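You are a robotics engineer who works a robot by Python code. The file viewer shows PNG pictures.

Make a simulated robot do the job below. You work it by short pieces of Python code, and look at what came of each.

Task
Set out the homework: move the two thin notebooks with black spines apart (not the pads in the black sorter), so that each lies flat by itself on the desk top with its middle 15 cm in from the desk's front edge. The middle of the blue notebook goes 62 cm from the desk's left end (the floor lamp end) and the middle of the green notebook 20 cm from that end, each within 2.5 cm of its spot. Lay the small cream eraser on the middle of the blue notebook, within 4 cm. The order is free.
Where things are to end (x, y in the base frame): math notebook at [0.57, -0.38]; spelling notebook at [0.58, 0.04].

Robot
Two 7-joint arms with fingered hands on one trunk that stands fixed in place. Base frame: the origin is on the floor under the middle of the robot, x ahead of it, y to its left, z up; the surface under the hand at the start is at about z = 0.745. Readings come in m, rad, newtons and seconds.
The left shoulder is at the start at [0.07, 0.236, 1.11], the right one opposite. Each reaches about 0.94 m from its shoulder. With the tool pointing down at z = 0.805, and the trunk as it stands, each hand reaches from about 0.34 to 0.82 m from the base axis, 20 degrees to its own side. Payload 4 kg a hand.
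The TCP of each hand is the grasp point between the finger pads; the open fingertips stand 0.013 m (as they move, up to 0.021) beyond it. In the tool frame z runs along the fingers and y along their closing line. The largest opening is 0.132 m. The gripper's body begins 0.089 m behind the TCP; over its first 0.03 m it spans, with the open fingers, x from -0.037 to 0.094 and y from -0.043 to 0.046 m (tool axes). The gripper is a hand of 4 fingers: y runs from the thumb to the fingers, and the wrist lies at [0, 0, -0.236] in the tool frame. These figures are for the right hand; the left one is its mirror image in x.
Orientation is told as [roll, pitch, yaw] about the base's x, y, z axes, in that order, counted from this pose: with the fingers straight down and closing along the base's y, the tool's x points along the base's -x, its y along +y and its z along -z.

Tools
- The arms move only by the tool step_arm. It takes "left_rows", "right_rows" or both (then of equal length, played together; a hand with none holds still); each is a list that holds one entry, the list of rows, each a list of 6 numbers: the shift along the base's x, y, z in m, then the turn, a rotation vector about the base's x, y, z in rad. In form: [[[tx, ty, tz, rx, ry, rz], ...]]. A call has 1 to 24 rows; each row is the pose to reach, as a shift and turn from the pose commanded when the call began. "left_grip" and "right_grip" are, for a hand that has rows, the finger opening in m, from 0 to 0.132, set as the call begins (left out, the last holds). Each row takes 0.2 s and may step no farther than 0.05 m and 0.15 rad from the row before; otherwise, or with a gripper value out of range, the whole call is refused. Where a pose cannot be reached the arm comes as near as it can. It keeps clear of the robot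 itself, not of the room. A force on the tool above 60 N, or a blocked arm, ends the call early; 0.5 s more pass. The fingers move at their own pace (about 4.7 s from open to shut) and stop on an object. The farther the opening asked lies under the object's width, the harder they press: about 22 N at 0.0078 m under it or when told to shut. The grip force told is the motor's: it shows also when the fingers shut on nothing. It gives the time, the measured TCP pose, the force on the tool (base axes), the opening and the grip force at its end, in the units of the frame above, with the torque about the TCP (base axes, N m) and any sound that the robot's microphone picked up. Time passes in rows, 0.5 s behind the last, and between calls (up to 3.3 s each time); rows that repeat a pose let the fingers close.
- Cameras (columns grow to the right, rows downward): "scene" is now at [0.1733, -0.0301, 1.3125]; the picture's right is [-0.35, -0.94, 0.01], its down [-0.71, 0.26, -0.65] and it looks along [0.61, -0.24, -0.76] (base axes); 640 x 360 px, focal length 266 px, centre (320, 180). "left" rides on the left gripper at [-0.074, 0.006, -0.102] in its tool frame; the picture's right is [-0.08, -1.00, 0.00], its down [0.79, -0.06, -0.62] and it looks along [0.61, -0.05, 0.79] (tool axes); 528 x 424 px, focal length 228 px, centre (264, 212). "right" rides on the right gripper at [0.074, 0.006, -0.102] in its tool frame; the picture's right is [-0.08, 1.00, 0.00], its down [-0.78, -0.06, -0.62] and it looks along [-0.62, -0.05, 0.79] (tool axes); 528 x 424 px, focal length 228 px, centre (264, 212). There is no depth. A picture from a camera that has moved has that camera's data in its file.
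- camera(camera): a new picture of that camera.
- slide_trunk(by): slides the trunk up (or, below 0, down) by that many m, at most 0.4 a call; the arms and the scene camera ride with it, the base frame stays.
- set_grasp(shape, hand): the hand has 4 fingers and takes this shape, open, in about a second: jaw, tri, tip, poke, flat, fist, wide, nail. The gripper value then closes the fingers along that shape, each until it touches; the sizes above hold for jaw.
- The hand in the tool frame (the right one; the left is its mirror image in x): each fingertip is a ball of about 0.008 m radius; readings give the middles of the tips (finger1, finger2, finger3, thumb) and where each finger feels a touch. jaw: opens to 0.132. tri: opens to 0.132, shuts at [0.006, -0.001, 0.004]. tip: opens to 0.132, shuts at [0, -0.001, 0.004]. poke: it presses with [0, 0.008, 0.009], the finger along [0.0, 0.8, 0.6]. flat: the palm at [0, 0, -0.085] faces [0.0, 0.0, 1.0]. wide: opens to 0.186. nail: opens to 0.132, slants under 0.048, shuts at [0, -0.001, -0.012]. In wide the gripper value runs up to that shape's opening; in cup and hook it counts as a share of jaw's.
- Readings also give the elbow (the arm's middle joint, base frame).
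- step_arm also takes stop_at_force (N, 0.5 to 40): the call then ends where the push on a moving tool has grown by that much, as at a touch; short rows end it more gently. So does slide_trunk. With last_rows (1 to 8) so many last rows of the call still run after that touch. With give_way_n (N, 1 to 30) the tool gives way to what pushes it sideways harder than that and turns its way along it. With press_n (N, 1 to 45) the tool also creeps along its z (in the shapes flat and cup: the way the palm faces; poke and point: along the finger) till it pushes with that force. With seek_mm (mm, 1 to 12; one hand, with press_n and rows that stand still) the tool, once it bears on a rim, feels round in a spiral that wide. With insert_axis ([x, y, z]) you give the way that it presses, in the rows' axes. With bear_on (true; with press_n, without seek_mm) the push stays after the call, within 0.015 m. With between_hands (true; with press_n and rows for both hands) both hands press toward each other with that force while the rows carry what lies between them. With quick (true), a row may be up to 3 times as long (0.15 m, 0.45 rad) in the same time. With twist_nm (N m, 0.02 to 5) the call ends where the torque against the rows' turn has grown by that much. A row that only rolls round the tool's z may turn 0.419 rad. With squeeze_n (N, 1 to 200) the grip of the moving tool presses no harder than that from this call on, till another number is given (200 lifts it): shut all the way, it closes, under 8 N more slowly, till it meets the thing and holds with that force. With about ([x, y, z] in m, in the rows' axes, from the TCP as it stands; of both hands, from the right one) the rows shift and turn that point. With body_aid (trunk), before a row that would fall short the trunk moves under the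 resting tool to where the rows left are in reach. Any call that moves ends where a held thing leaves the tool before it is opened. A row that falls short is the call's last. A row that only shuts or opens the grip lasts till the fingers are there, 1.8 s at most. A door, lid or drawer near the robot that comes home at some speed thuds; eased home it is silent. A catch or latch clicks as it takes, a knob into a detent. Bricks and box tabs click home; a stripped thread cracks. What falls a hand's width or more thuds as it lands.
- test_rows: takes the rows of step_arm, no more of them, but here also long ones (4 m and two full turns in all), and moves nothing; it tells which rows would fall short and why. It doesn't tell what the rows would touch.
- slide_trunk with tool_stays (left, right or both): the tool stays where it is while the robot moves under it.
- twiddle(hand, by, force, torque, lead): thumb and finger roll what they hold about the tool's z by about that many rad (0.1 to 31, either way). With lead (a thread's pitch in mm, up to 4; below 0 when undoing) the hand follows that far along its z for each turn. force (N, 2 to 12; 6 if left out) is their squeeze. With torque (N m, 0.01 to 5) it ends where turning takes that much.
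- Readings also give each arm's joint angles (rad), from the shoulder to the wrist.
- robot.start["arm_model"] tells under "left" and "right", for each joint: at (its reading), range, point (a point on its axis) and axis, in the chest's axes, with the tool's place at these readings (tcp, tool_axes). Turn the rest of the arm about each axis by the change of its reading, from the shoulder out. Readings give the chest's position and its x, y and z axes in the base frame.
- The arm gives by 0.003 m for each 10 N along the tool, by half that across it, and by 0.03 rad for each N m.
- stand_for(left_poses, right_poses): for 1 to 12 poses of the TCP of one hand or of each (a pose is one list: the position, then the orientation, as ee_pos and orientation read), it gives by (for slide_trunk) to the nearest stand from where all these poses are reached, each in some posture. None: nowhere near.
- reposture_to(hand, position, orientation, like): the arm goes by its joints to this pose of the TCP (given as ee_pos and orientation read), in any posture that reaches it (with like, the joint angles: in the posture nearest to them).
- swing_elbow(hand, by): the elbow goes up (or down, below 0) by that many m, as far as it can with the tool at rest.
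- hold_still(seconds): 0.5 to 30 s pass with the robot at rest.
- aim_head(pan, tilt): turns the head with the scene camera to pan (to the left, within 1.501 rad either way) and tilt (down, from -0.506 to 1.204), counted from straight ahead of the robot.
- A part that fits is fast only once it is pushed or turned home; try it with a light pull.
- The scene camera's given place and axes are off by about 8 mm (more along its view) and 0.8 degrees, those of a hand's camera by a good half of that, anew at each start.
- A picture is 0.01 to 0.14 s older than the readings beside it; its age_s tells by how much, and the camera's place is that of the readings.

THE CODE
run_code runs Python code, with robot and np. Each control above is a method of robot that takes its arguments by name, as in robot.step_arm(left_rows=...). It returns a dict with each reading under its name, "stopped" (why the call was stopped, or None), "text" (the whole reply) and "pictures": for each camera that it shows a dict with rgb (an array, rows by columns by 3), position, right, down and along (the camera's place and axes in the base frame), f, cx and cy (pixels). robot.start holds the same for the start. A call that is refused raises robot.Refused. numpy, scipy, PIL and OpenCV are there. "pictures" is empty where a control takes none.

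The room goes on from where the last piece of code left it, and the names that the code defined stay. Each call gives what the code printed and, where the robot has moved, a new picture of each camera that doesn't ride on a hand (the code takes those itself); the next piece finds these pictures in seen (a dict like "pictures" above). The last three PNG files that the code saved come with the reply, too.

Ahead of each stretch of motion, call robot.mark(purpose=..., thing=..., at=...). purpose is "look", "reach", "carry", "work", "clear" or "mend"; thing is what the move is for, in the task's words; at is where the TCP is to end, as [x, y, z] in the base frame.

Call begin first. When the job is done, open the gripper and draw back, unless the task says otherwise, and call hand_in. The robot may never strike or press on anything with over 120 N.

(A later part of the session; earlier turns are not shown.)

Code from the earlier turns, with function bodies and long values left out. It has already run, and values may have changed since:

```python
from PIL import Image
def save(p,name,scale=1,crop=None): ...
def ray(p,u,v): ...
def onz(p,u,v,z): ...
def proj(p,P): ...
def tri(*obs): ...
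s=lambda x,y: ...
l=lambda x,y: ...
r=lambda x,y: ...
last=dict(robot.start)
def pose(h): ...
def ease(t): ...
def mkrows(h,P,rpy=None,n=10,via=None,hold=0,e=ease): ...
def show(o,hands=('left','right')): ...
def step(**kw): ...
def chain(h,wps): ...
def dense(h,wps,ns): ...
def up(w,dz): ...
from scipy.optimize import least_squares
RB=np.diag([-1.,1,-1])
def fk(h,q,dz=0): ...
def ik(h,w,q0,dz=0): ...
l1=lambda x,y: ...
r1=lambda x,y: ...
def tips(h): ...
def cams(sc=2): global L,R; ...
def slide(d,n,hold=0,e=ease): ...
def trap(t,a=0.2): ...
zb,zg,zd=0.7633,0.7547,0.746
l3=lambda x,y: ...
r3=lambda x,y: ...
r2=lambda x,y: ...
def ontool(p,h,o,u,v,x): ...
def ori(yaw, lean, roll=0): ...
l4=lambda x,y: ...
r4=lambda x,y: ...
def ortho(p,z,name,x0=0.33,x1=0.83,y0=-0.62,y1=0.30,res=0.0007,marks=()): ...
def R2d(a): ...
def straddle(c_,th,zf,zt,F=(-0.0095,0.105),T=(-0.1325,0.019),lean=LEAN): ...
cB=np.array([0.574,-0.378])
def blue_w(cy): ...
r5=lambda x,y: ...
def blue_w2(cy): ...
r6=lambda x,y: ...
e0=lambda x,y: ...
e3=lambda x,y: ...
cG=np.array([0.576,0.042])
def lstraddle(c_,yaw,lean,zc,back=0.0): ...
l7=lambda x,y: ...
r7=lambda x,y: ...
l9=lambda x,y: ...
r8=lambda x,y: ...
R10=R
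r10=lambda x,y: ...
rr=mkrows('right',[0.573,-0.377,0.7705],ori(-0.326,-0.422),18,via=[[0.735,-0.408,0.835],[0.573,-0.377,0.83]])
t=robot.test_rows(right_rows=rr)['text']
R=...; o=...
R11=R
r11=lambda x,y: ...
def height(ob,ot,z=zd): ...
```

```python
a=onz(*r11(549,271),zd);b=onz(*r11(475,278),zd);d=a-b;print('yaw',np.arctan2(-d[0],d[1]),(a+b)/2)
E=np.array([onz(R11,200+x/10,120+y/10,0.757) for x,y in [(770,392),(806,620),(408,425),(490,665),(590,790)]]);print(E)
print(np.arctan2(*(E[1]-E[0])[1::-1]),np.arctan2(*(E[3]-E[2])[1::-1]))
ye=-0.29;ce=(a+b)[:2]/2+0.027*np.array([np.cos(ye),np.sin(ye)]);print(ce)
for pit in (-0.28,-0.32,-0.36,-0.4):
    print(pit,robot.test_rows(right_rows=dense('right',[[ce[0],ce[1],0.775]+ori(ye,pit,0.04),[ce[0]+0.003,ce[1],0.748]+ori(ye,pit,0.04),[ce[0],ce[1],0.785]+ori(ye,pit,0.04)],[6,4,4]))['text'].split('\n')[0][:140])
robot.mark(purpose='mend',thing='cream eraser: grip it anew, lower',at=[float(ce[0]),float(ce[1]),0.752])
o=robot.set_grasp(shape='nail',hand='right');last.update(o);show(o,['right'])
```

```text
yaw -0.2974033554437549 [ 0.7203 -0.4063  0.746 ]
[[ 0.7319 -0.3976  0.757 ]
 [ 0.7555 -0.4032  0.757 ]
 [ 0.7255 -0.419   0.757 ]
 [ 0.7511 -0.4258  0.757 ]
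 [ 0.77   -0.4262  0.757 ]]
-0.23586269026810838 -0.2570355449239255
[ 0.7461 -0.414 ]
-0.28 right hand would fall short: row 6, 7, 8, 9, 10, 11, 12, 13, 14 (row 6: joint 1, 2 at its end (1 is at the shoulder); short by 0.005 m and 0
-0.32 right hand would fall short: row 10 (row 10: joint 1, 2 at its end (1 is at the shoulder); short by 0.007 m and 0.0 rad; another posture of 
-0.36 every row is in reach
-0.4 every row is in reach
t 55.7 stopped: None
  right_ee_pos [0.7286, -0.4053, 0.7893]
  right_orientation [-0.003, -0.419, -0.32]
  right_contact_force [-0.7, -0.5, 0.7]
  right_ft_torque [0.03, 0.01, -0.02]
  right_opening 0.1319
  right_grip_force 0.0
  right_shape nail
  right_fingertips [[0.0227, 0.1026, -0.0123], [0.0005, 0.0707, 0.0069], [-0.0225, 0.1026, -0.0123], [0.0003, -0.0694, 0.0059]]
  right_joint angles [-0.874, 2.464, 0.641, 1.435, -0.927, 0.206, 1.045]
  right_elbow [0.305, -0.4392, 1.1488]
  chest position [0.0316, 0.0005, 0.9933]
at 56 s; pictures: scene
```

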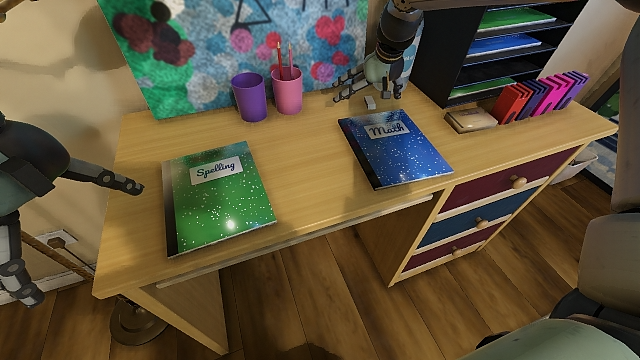

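```python
ye=-0.27
o=step(right_rows=mkrows('right',[0.741,-0.411,0.770],ori(ye,-0.38,0.04),16),right_grip=0.033,squeeze_n=200);print(tips('right'))
R=robot.camera(camera='right')['pictures']['right'];save(R,'r.png',2)
```

```text
t 61.8 stopped: None
  right_ee_pos [0.7402, -0.4128, 0.77]
  right_orientation [0.047, -0.381, -0.288]
  right_contact_force [-0.4, 0.3, 0.5]
  right_ft_torque [-0.01, 0.03, -0.03]
  right_opening 0.0332
  right_grip_force 0.1
  right_shape nail
  right_fingertips [[0.0231, 0.1033, -0.0135], [-0.0001, 0.025, -0.0109], [-0.0225, 0.1026, -0.0123], [-0.0007, -0.0259, -0.0124]]
  right_joint angles [-0.937, 2.463, 0.637, 1.337, -0.864, 0.29, 0.962]
  right_elbow [0.3147, -0.4421, 1.1352]
  right joints allow a turn about the tool's z of [2.094, -3.84]
  chest position [0.0316, 0.0005, 0.9933]
[[ 0.7422 -0.3064  0.7784]
 [ 0.7429 -0.3881  0.7812]
 [ 0.7831 -0.3192  0.7942]
 [ 0.7293 -0.4372  0.7806]]
at 62 s; pictures: scene, r.png
```

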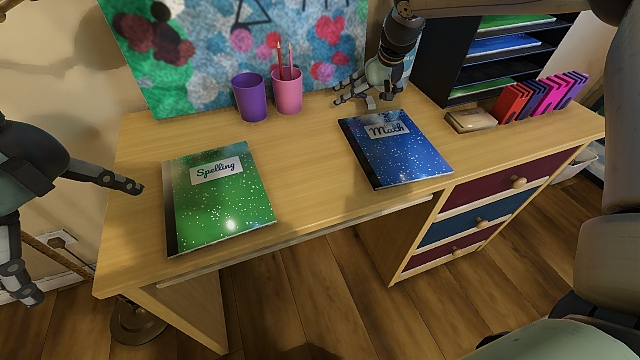

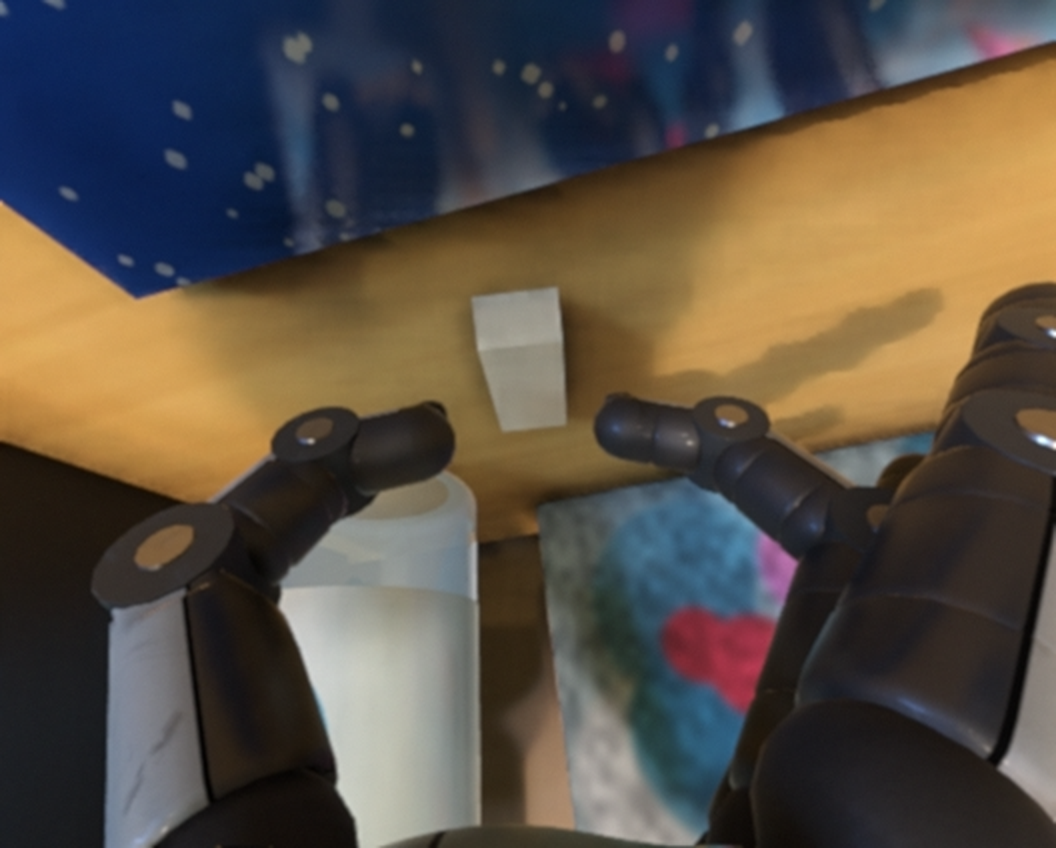

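```python
R12=R;r12=lambda x,y:(R12,x/2,y/2)
acc=np.mean([robot.camera(camera='right')['pictures']['right']['rgb'].astype(float) for _ in range(6)],0)
im=Image.fromarray((255*(acc/255)**0.55).astype(np.uint8)).crop((160,130,370,260)).resize((1470,910),Image.BICUBIC);im.save('r.png')
# corners: NLb NRb NLt NRt FLt FRt
V={'R0':[e0(538,205),e0(340,168),e0(525,325),e0(335,292),e0(412,592),e0(232,555)],
   'R3':[e3(595,320),None,e3(560,528),None,e3(548,778),None],
   'R8':[r8(571,233),r8(499,238),r8(574,276),r8(502,281),r8(574,361),r8(516,365)],
   'R10':[r10(562,314),r10(475,321),r10(567,371),r10(481,375),r10(566,442),r10(500,445)],
   'R12':[r12(558,287),r12(471,297),r12(564,342),r12(478,350),r12(567,426),r12(502,431)]}
def model(x,k):
    Lt,Wd,h,d=x[:4];cx,cy,a=x[4+3*k:7+3*k]
    P=np.array([[0,Wd/2,0],[0,-Wd/2,0],[d,Wd/2,h],[d,-Wd/2,h],[d+Lt,Wd/2,h],[d+Lt,-Wd/2,h]])
    return np.c_[P[:,:2]@R2d(a).T+[cx,cy],P[:,2]+zd]
def res(x):
    return np.concatenate([proj(ob[0],P)-ob[1:] for k,vs in enumerate(V.values()) for ob,P in zip(vs,model(x,k)) if ob])
r_=least_squares(res,[.046,.022,.011,.008]+[.724,-.404,-.3]*5);print(r_.x,np.std(r_.fun))
print(np.sqrt(np.diag(np.linalg.inv(r_.jac.T@r_.jac)))[:4]*np.std(r_.fun)*1.3)
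```

```text
[ 0.045   0.0229  0.0112  0.0083  0.7245 -0.4062 -0.3145  0.7312 -0.4095
 -0.324   0.7214 -0.4024 -0.3236  0.7247 -0.4032 -0.325   0.7193 -0.4073
 -0.2524] 0.4129663728905948
[0.0005 0.0002 0.0006 0.0007]
at 62 s; pictures: r.png
```

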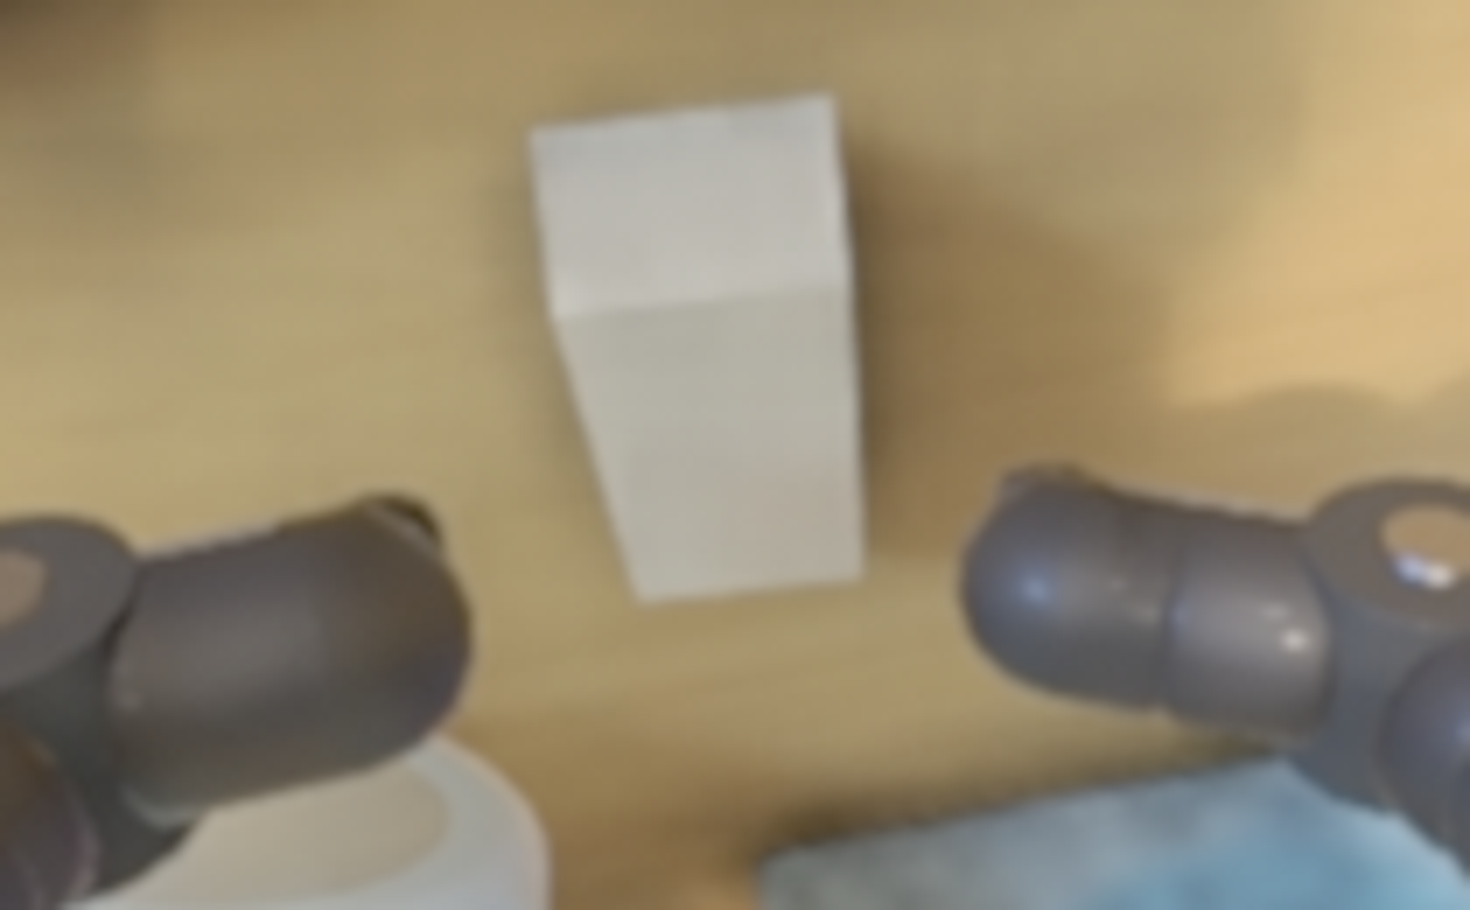

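```python
ye=-0.255;OE=ori(ye,-0.38,0.035)
t=robot.test_rows(right_rows=mkrows('right',[0.753,-0.4148,0.741],OE,8))['text'];print(t)
if t.startswith('every'):
    o=step(right_rows=mkrows('right',[0.7495,-0.4138,0.748],OE,7))
    o=step(right_rows=[[[0]*6]*6],press_n=4);print(tips('right'))
    R=robot.camera(camera='right')['pictures']['right'];save(R,'r.png',2)
```

```text
every row is in reach
right fingertips at the last pose, as now bent (base frame): [[0.754, -0.307, 0.747], [0.755, -0.388, 0.751], [0.795, -0.319, 0.763], [0.742, -0.437, 0.75]]
t 63.6 stopped: None
  right_ee_pos [0.751, -0.4117, 0.7468]
  right_orientation [0.036, -0.377, -0.268]
  right_contact_force [0.4, 0.0, 0.1]
  right_ft_torque [-0.03, 0.05, -0.01]
  right_opening 0.0332
  right_grip_force 0.2
  right_shape nail
  right_fingertips [[0.0231, 0.1033, -0.0135], [-0.0001, 0.025, -0.0109], [-0.0225, 0.1026, -0.0123], [-0.0007, -0.0259, -0.0124]]
  right_joint angles [-1.014, 2.477, 0.668, 1.279, -0.848, 0.278, 0.925]
  right_elbow [0.3251, -0.4349, 1.1212]
  right joints allow a turn about the tool's z of [2.094, -3.84]
  chest position [0.0324, 0.0019, 0.9945]
t 65.2 stopped: None
  right_ee_pos [0.751, -0.4119, 0.744]
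  right_orientation [0.038, -0.379, -0.269]
  right_contact_force [-0.8, -0.3, 4.0]
  right_mean force [-0.36, -0.5, 2.26]
  right_ft_torque [0.08, 0.04, 0.01]
  right_opening 0.0333
  right_grip_force 0.0
  right_shape nail
  right_fingertips [[0.0229, 0.104, -0.0134], [-0.0001, 0.025, -0.0109], [-0.0225, 0.1026, -0.0123], [0.0006, -0.0262, -0.0135]]
  right_touch [[0.0262, 0.1033, -0.0066], None, None, [0.0057, -0.0236, -0.0046]]
  right_joint angles [-1.025, 2.478, 0.668, 1.271, -0.841, 0.278, 0.925]
  right_elbow [0.3276, -0.4347, 1.1196]
  right joints allow a turn about the tool's z of [2.094, -3.84]
  chest position [0.0319, 0.0021, 0.9945]
[[ 0.7518 -0.3048  0.7516]
 [ 0.7534 -0.3871  0.755 ]
 [ 0.7925 -0.3175  0.7674]
 [ 0.7389 -0.4363  0.7554]]
at 65 s; pictures: scene, r.png
```

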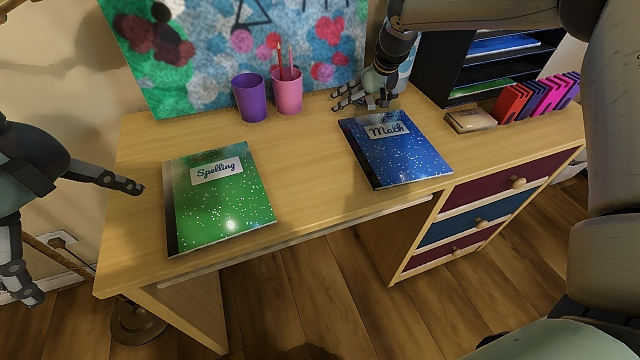

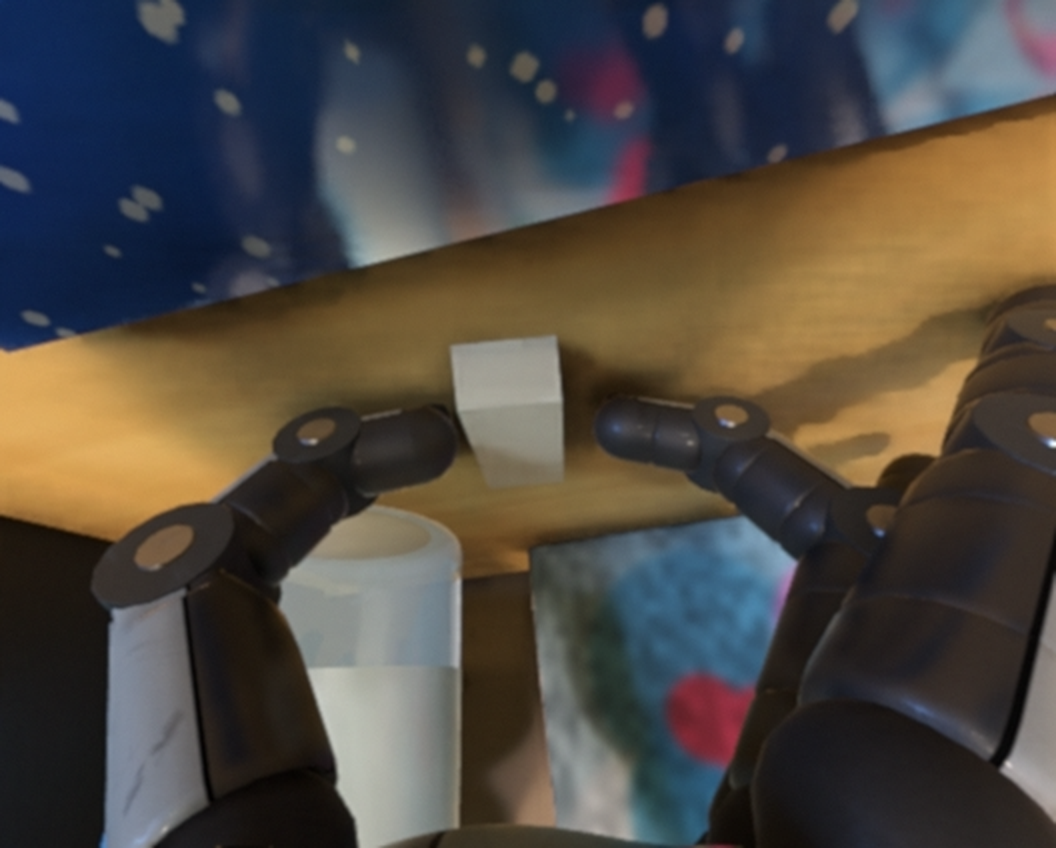

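```python
o=step(right_rows=slide([0,-0.002,0,0,0,0],2,hold=6),right_grip=0.0,squeeze_n=4,press_n=6);print(tips('right'))
R=robot.camera(camera='right')['pictures']['right'];save(R,'r.png',5,(140,120,528,290))
def touches(h):
    p,Rm=pose(h);return [None if t is None else p+Rm.as_matrix()@RB@np.array(t) for t in o.get(h+'_touch',[])]
print(touches('right'))
```

```text
t 67.1 stopped: None
  right_ee_pos [0.7521, -0.4125, 0.7441]
  right_orientation [0.05, -0.376, -0.271]
  right_contact_force [-1.2, 1.8, 5.2]
  right_mean force [-0.71, 0.47, 4.75]
  right_ft_torque [0.25, 0.01, -0.02]
  right_opening 0.018
  right_grip_force 4.6
  right_shape nail
  right_fingertips [[0.0239, 0.1023, -0.0125], [0.0005, 0.0149, -0.0107], [-0.0223, 0.0913, -0.003], [-0.0009, -0.0213, -0.0134]]
  right_touch [[0.025, 0.1025, -0.006], [0.0001, 0.0086, -0.011], None, [0.0026, -0.016, -0.0086]]
  right_joint angles [-1.026, 2.475, 0.67, 1.265, -0.834, 0.284, 0.922]
  right_elbow [0.3255, -0.4349, 1.1138]
  right joints allow a turn about the tool's z of [2.094, -3.84]
  chest position [0.0313, 0.0012, 0.9953]
[[ 0.7516 -0.307   0.7517]
 [ 0.7514 -0.3974  0.7545]
 [ 0.7938 -0.3296  0.7593]
 [ 0.7427 -0.4327  0.7559]]
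[array([ 0.7531, -0.3068,  0.7453]), array([ 0.7501, -0.4036,  0.7547]), None, array([ 0.7426, -0.4269,  0.7504])]
at 67 s; pictures: scene, r.png
```

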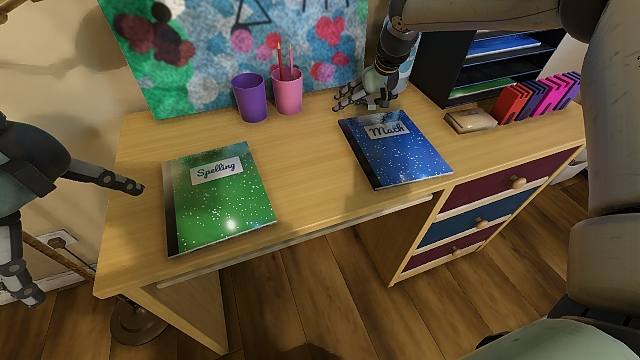

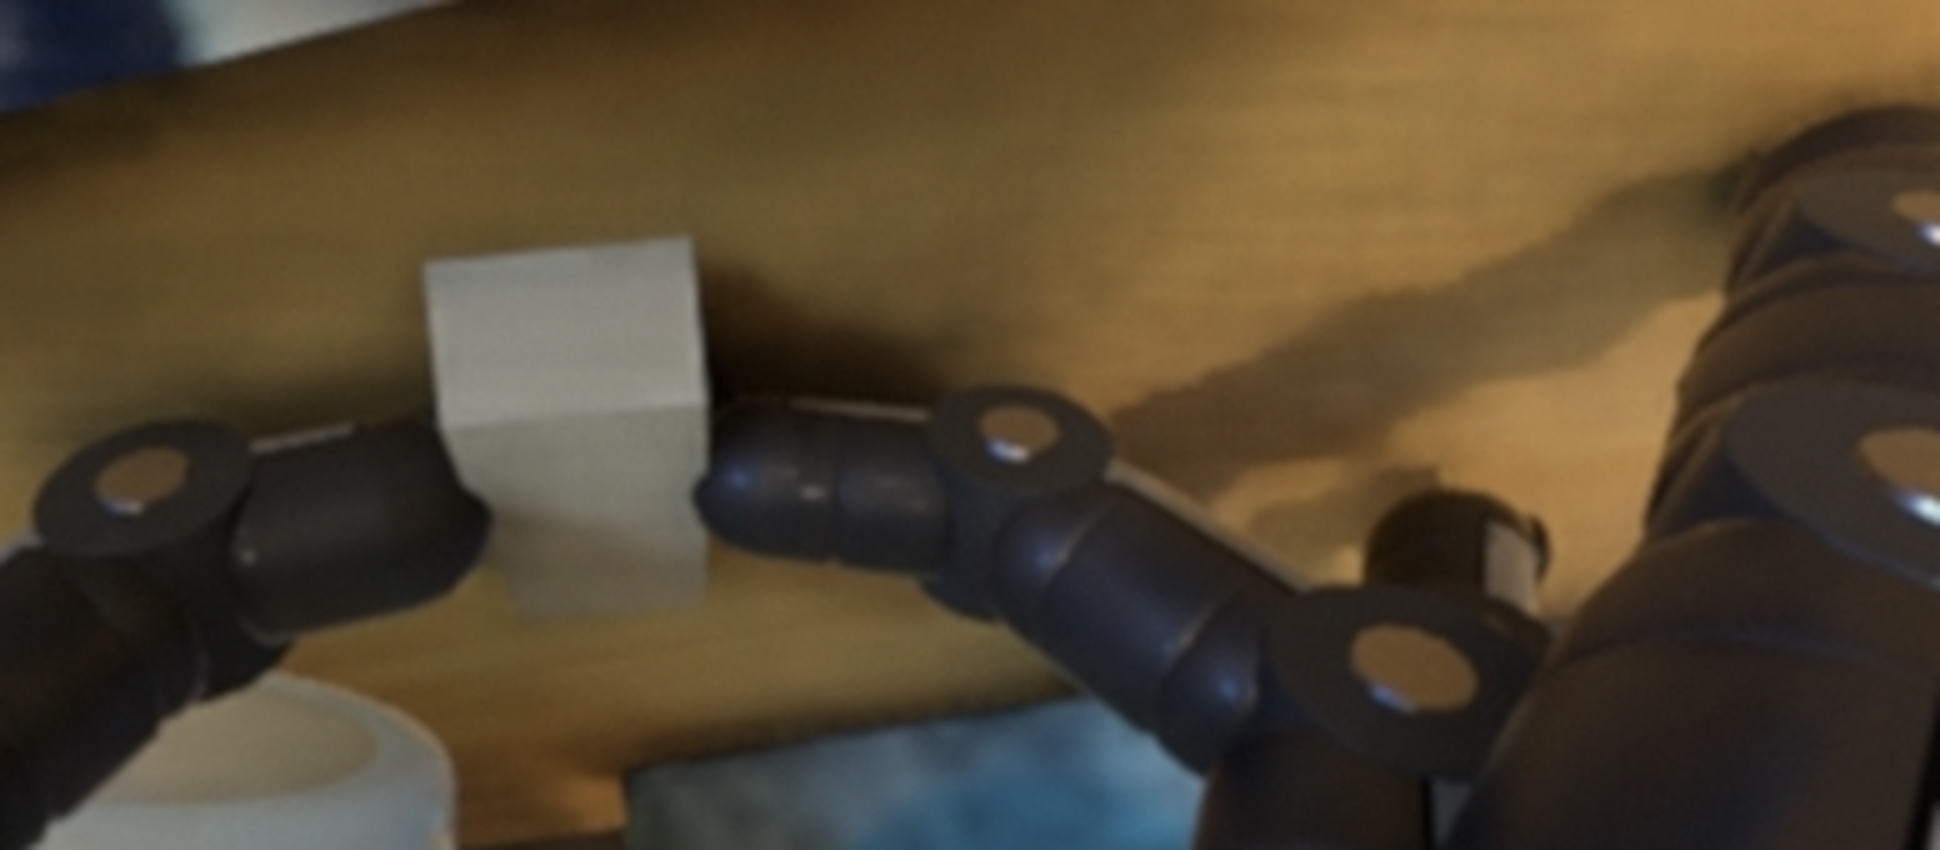

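```python
robot.mark(purpose='carry',thing='cream eraser',at=[0.578,-0.375,0.754])
o=step(right_rows=[[[0,0,z,0,0,0] for z in (0.002,0.005,0.010,0.016,0.023,0.029,0.033)]]);print(tips('right'));print(touches('right'))
R=robot.camera(camera='right')['pictures']['right'];save(R,'r.png',2)
```

```text
t 69.0 stopped: None
  right_ee_pos [0.7529, -0.4154, 0.774]
  right_orientation [0.038, -0.381, -0.272]
  right_contact_force [-0.4, 0.4, 0.3]
  right_ft_torque [0.01, 0.05, 0.0]
  right_opening 0.0173
  right_grip_force 2.4
  right_shape nail
  right_fingertips [[0.023, 0.095, -0.0049], [0.0005, 0.0149, -0.0107], [-0.0226, 0.0904, -0.0028], [-0.0009, -0.0213, -0.0134]]
  right_touch [None, [-0.0004, 0.0092, -0.0102], None, [0.0, -0.0134, -0.0131]]
  right_joint angles [-0.99, 2.468, 0.717, 1.251, -0.923, 0.295, 0.881]
  right_elbow [0.3222, -0.436, 1.1301]
  right joints allow a turn about the tool's z of [2.269, -3.84]
  chest position [0.0311, -0.0001, 0.9922]
[[ 0.7547 -0.3176  0.7733]
 [ 0.7523 -0.4002  0.7843]
 [ 0.7951 -0.3335  0.7882]
 [ 0.7433 -0.4354  0.786 ]]
[None, array([ 0.7518, -0.406 ,  0.7839]), None, array([ 0.7447, -0.4275,  0.7857])]
at 69 s; pictures: scene, r.png
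```

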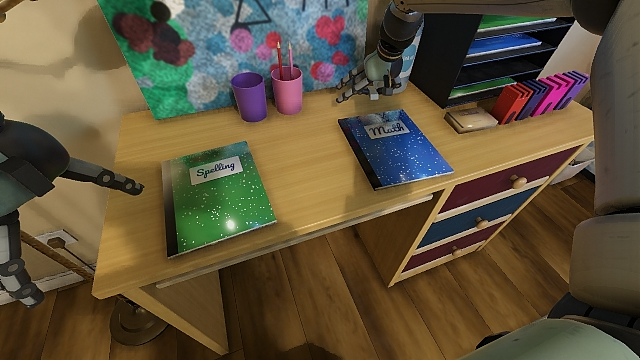

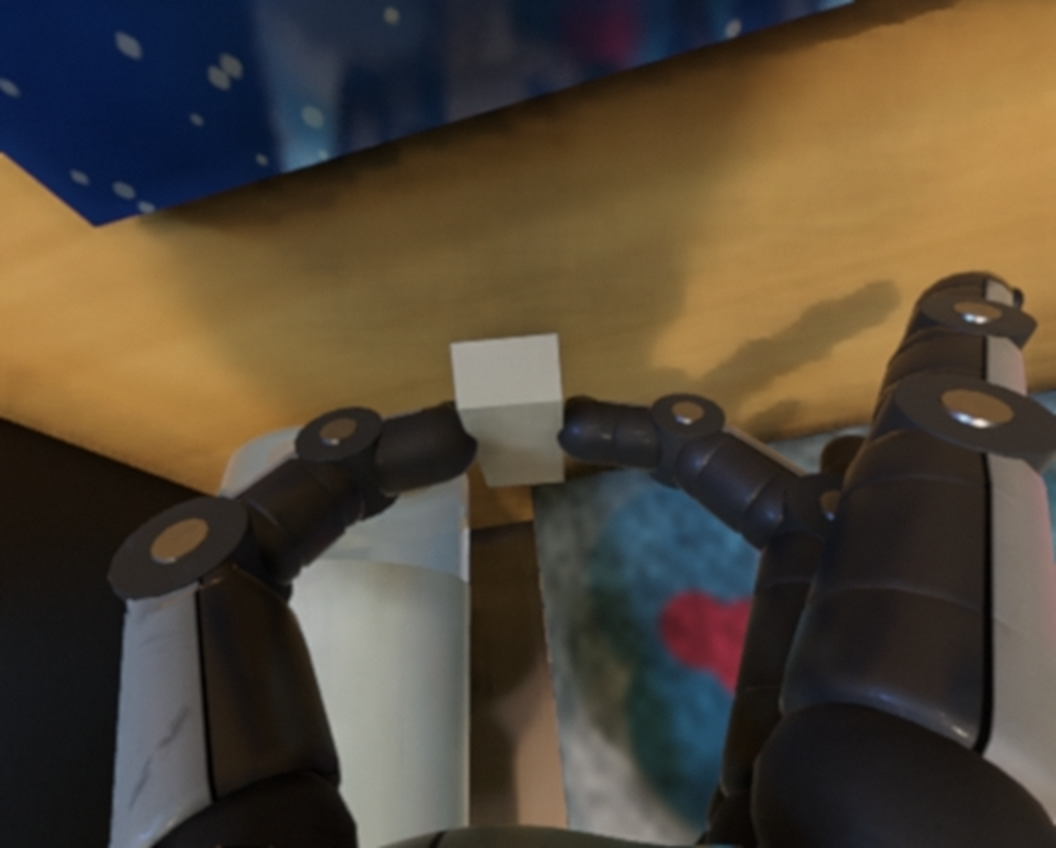

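```python
rr=mkrows('right',[0.577,-0.368,0.7545],OE,18,via=[[0.68,-0.395,0.783],[0.577,-0.368,0.79]])
t=robot.test_rows(right_rows=rr)['text'];print(t)
if t.startswith('every'):
    o=step(right_rows=rr);print(tips('right'));print(touches('right'))
    R=robot.camera(camera='right')['pictures']['right'];save(R,'r.png',2)
```

```text
every row is in reach
right fingertips at the last pose, as now bent (base frame): [[0.578, -0.269, 0.754], [0.576, -0.351, 0.765], [0.618, -0.285, 0.769], [0.566, -0.386, 0.766]]
t 73.5 stopped: None
  right_ee_pos [0.5783, -0.367, 0.7533]
  right_orientation [0.04, -0.381, -0.267]
  right_contact_force [-0.3, -0.4, 0.0]
  right_ft_torque [0.01, -0.01, 0.04]
  right_opening 0.0173
  right_grip_force 3.4
  right_shape nail
  right_fingertips [[0.023, 0.095, -0.0049], [0.0005, 0.0149, -0.0107], [-0.0226, 0.0904, -0.0028], [-0.0009, -0.0213, -0.0134]]
  right_touch [None, [-0.0006, 0.0084, -0.0113], None, [0.0004, -0.0136, -0.0122]]
  right_joint angles [-0.716, 2.112, 0.686, 2.046, -1.077, -0.051, 1.161]
  right_elbow [0.2157, -0.5238, 1.121]
  right joints allow a turn about the tool's z of [1.92, -4.189]
  chest position [0.0319, 0.0014, 0.9927]
[[ 0.5796 -0.2691  0.7528]
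 [ 0.5776 -0.3518  0.7636]
 [ 0.62   -0.2849  0.7677]
 [ 0.5689 -0.387   0.7653]]
[None, array([ 0.5768, -0.3583,  0.7643]), None, array([ 0.5701, -0.3793,  0.764 ])]
at 74 s; pictures: scene, r.png
```

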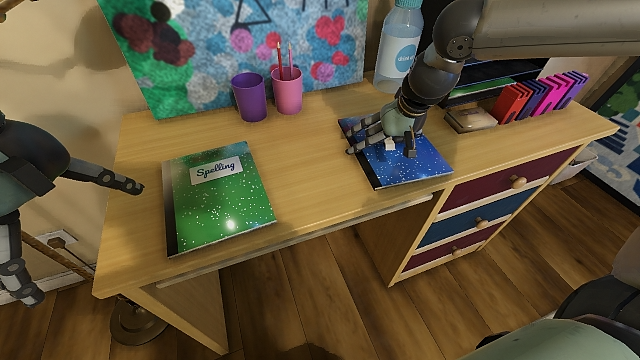

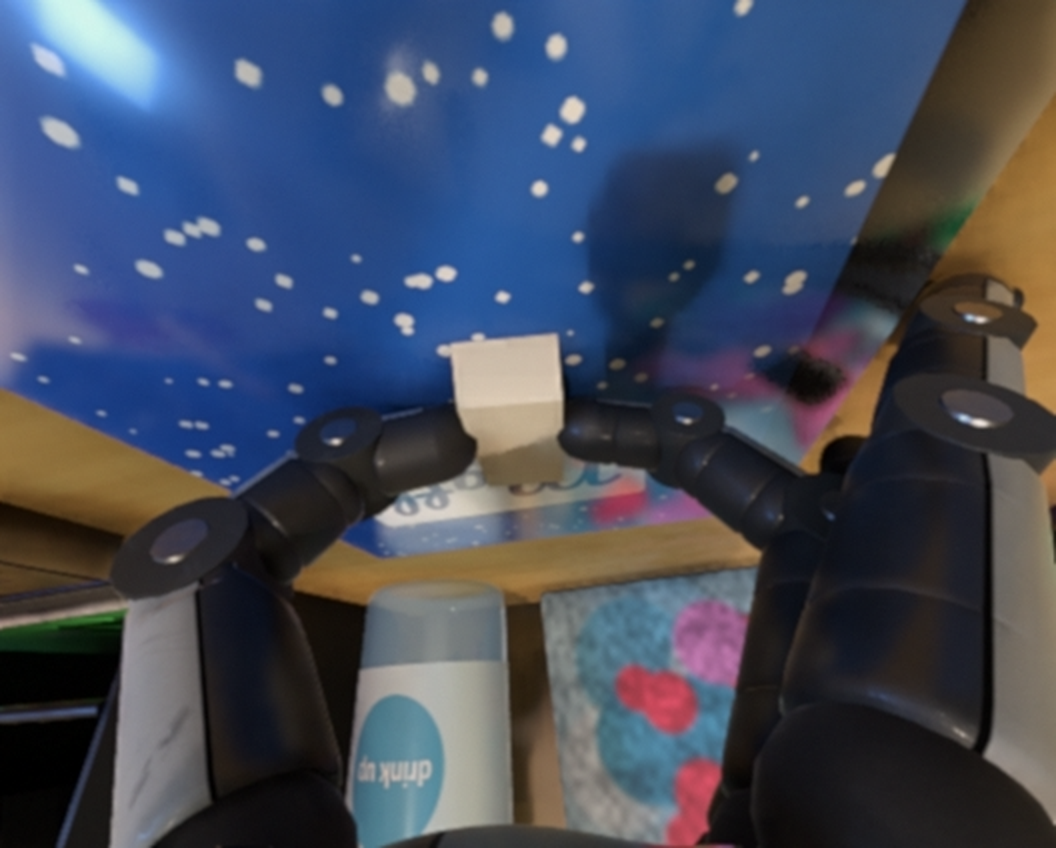

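```python
robot.mark(purpose='clear',thing='cream eraser',at=[0.52,-0.42,0.93])
rr=mkrows('right',[0.52,-0.42,0.93],ori(-0.15,-0.15),14,via=[[0.578,-0.367,0.86]])
rr=[[[0.]*6]*3+rr[0]]
t=robot.test_rows(right_rows=rr)['text'];print(t)
if t.startswith('every'):
    o=step(right_rows=rr,right_grip=0.035)
    R=robot.camera(camera='right')['pictures']['right'];save(R,'r.png',2)
    S=robot.camera(camera='scene')['pictures']['scene'];ortho(S,zg,'o.png',marks=[cB,cG]);save(S,'s.png',2.5)
```

```text
every row is in reach
right fingertips at the last pose, as now bent (base frame): [[0.509, -0.322, 0.932], [0.519, -0.405, 0.942], [0.553, -0.334, 0.937], [0.513, -0.44, 0.944]]
t 78.4 stopped: None
  right_ee_pos [0.5166, -0.4195, 0.931]
  right_orientation [0.001, -0.152, -0.144]
  right_contact_force [0.4, 0.0, -0.7]
  right_ft_torque [0.04, 0.0, 0.03]
  right_opening 0.036
  right_grip_force 0.0
  right_shape nail
  right_fingertips [[0.0228, 0.1037, -0.0131], [-0.0004, 0.0253, -0.0116], [-0.0232, 0.103, -0.0118], [-0.0001, -0.0285, -0.0116]]
  right_joint angles [-0.187, 2.325, 0.403, 1.822, -1.306, 0.63, 0.775]
  right_elbow [0.1435, -0.4798, 1.2264]
  right joints allow a turn about the tool's z of [2.269, -3.84]
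  chest position [0.0316, 0.0015, 0.9929]
at 78 s; pictures: scene, r.png, o.png, s.png
```

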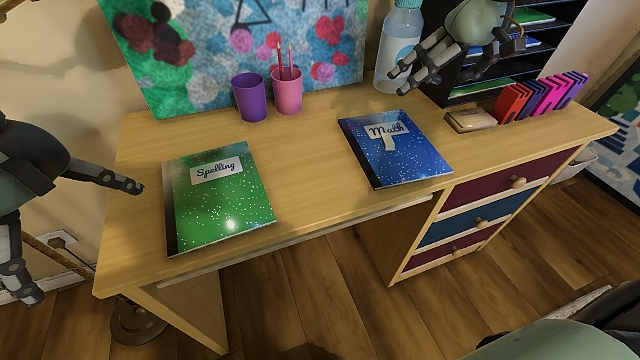

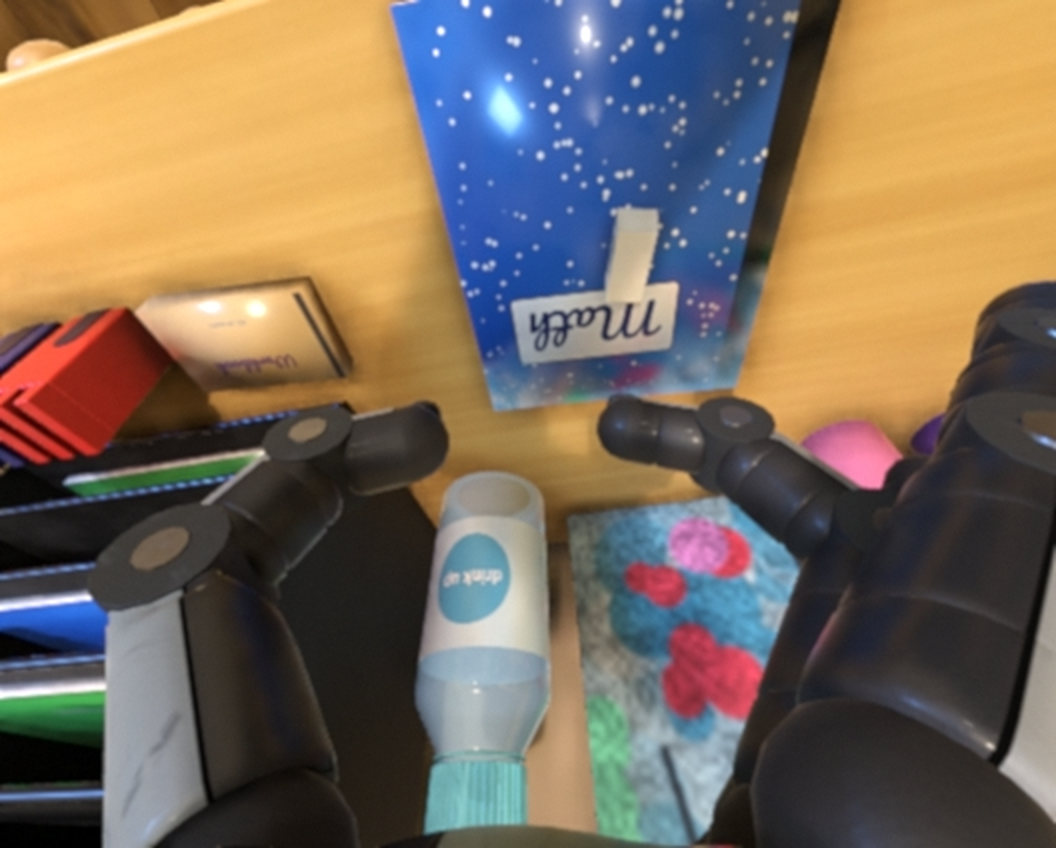

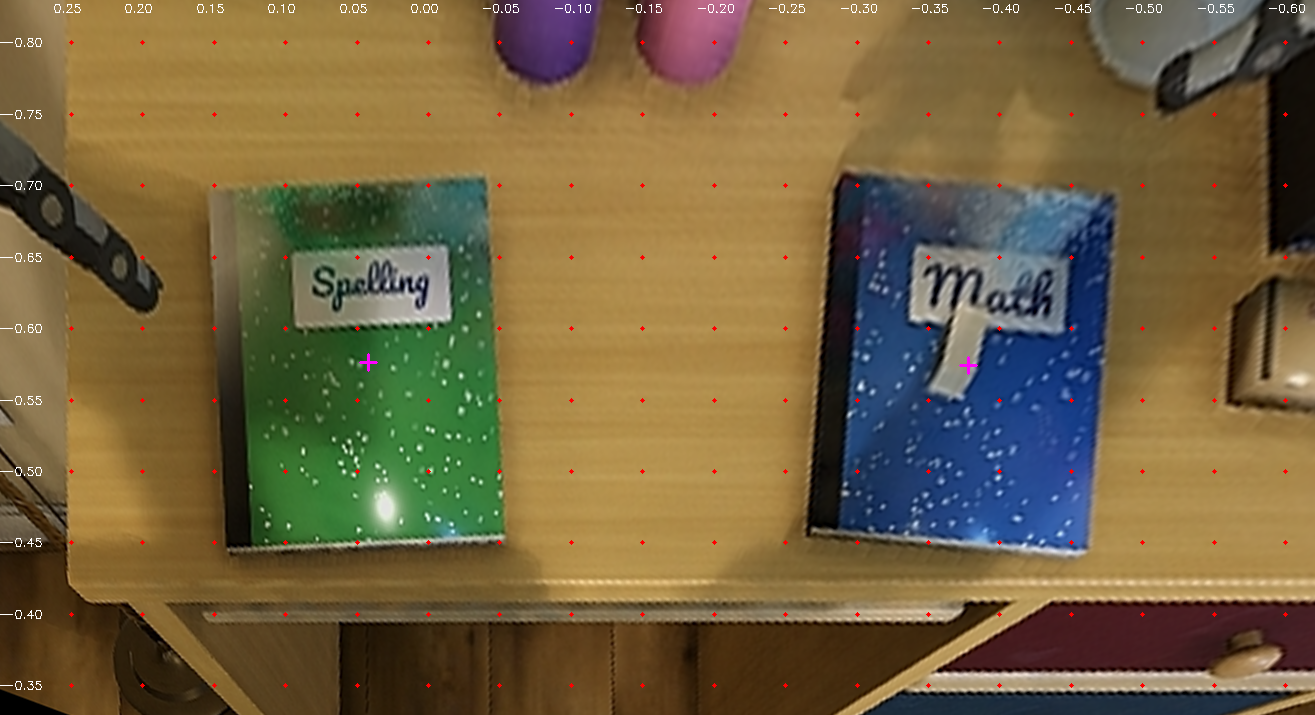

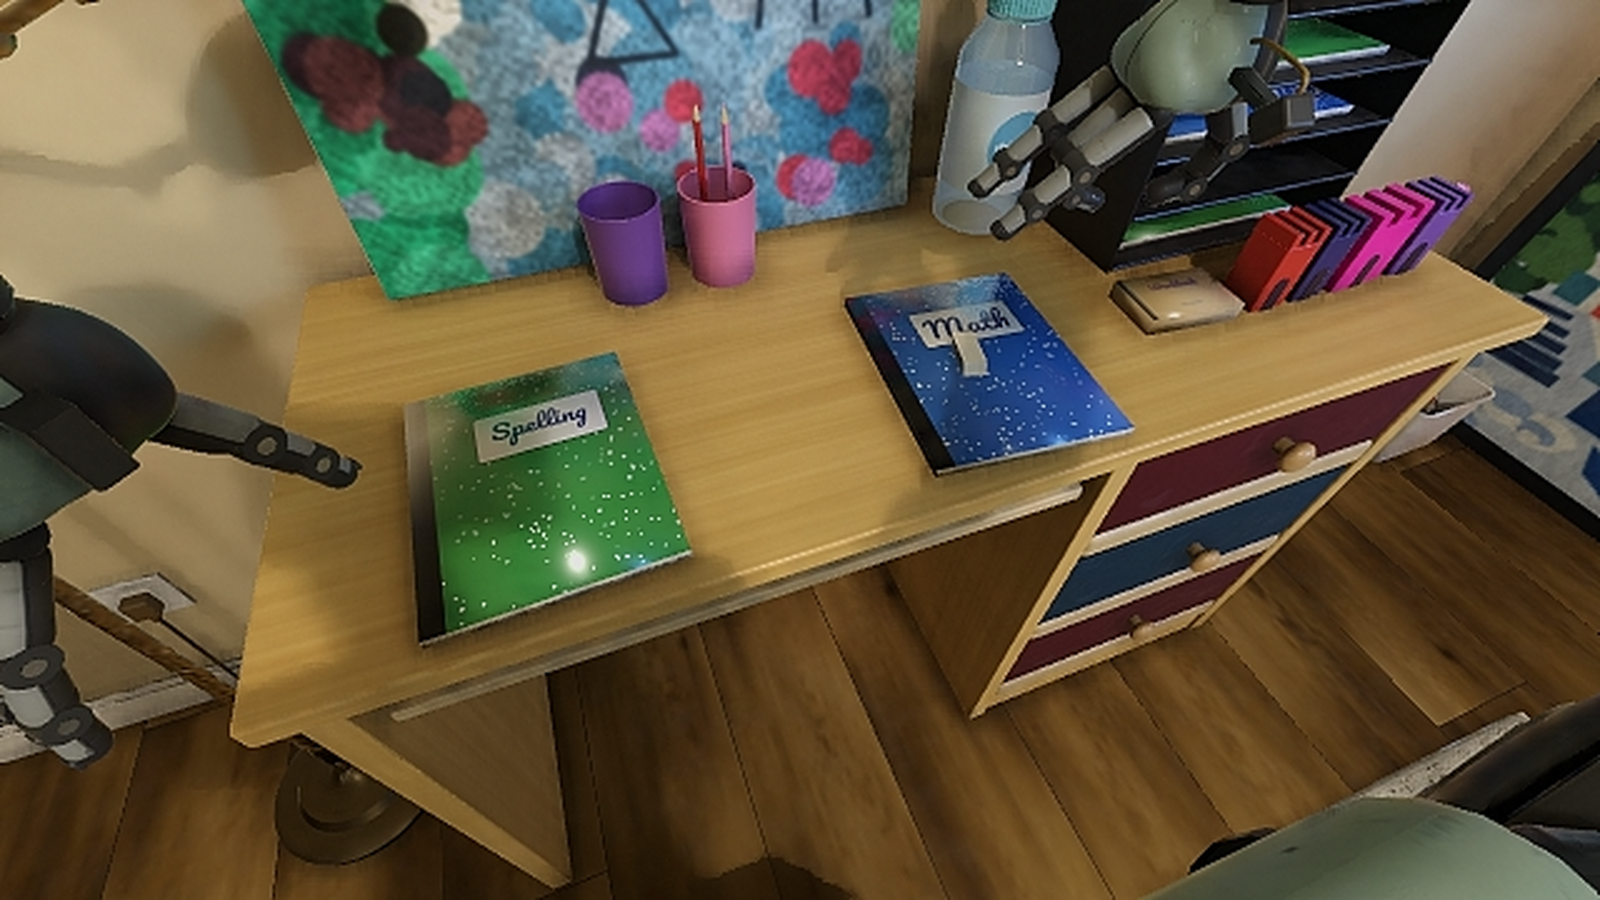

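```python
sf=lambda x,y,z:onz(S,x/2.5,y/2.5,z)
G=np.mean([sf(*p,zg) for p in [(403,404),(616,352),(691,550),(420,641)]],0)
B=np.mean([sf(*p,zg) for p in [(848,296),(1004,272),(1133,426),(937,470)]],0)
Er=np.mean([sf(*p,zg+0.011) for p in [(952,335),(974,334),(986,361),(963,361)]],0)
left=np.mean([sf(231,735,zd)[1],sf(308,290,zd)[1]]);front=np.mean([sf(231,736,zd)[0],sf(1549,317,zd)[0]])
print('green',G,'in',G[0]-front,'from left',left-G[1]);print('blue',B,'in',B[0]-front,'from left',left-B[1]);print('eraser off middle',np.linalg.norm((Er-B)[:2]))
```

```text
green [0.5769 0.0507 0.7547] in 0.14828512409257738 from left 0.2075749791606494
blue [ 0.5789 -0.3757  0.7547] in 0.15032408975212302 from left 0.6339741448913343
eraser off middle 0.01000470821742188
at 78 s; pictures: none, as the robot has not moved
```

Request:
hand_in()

```text
Handed in.
```

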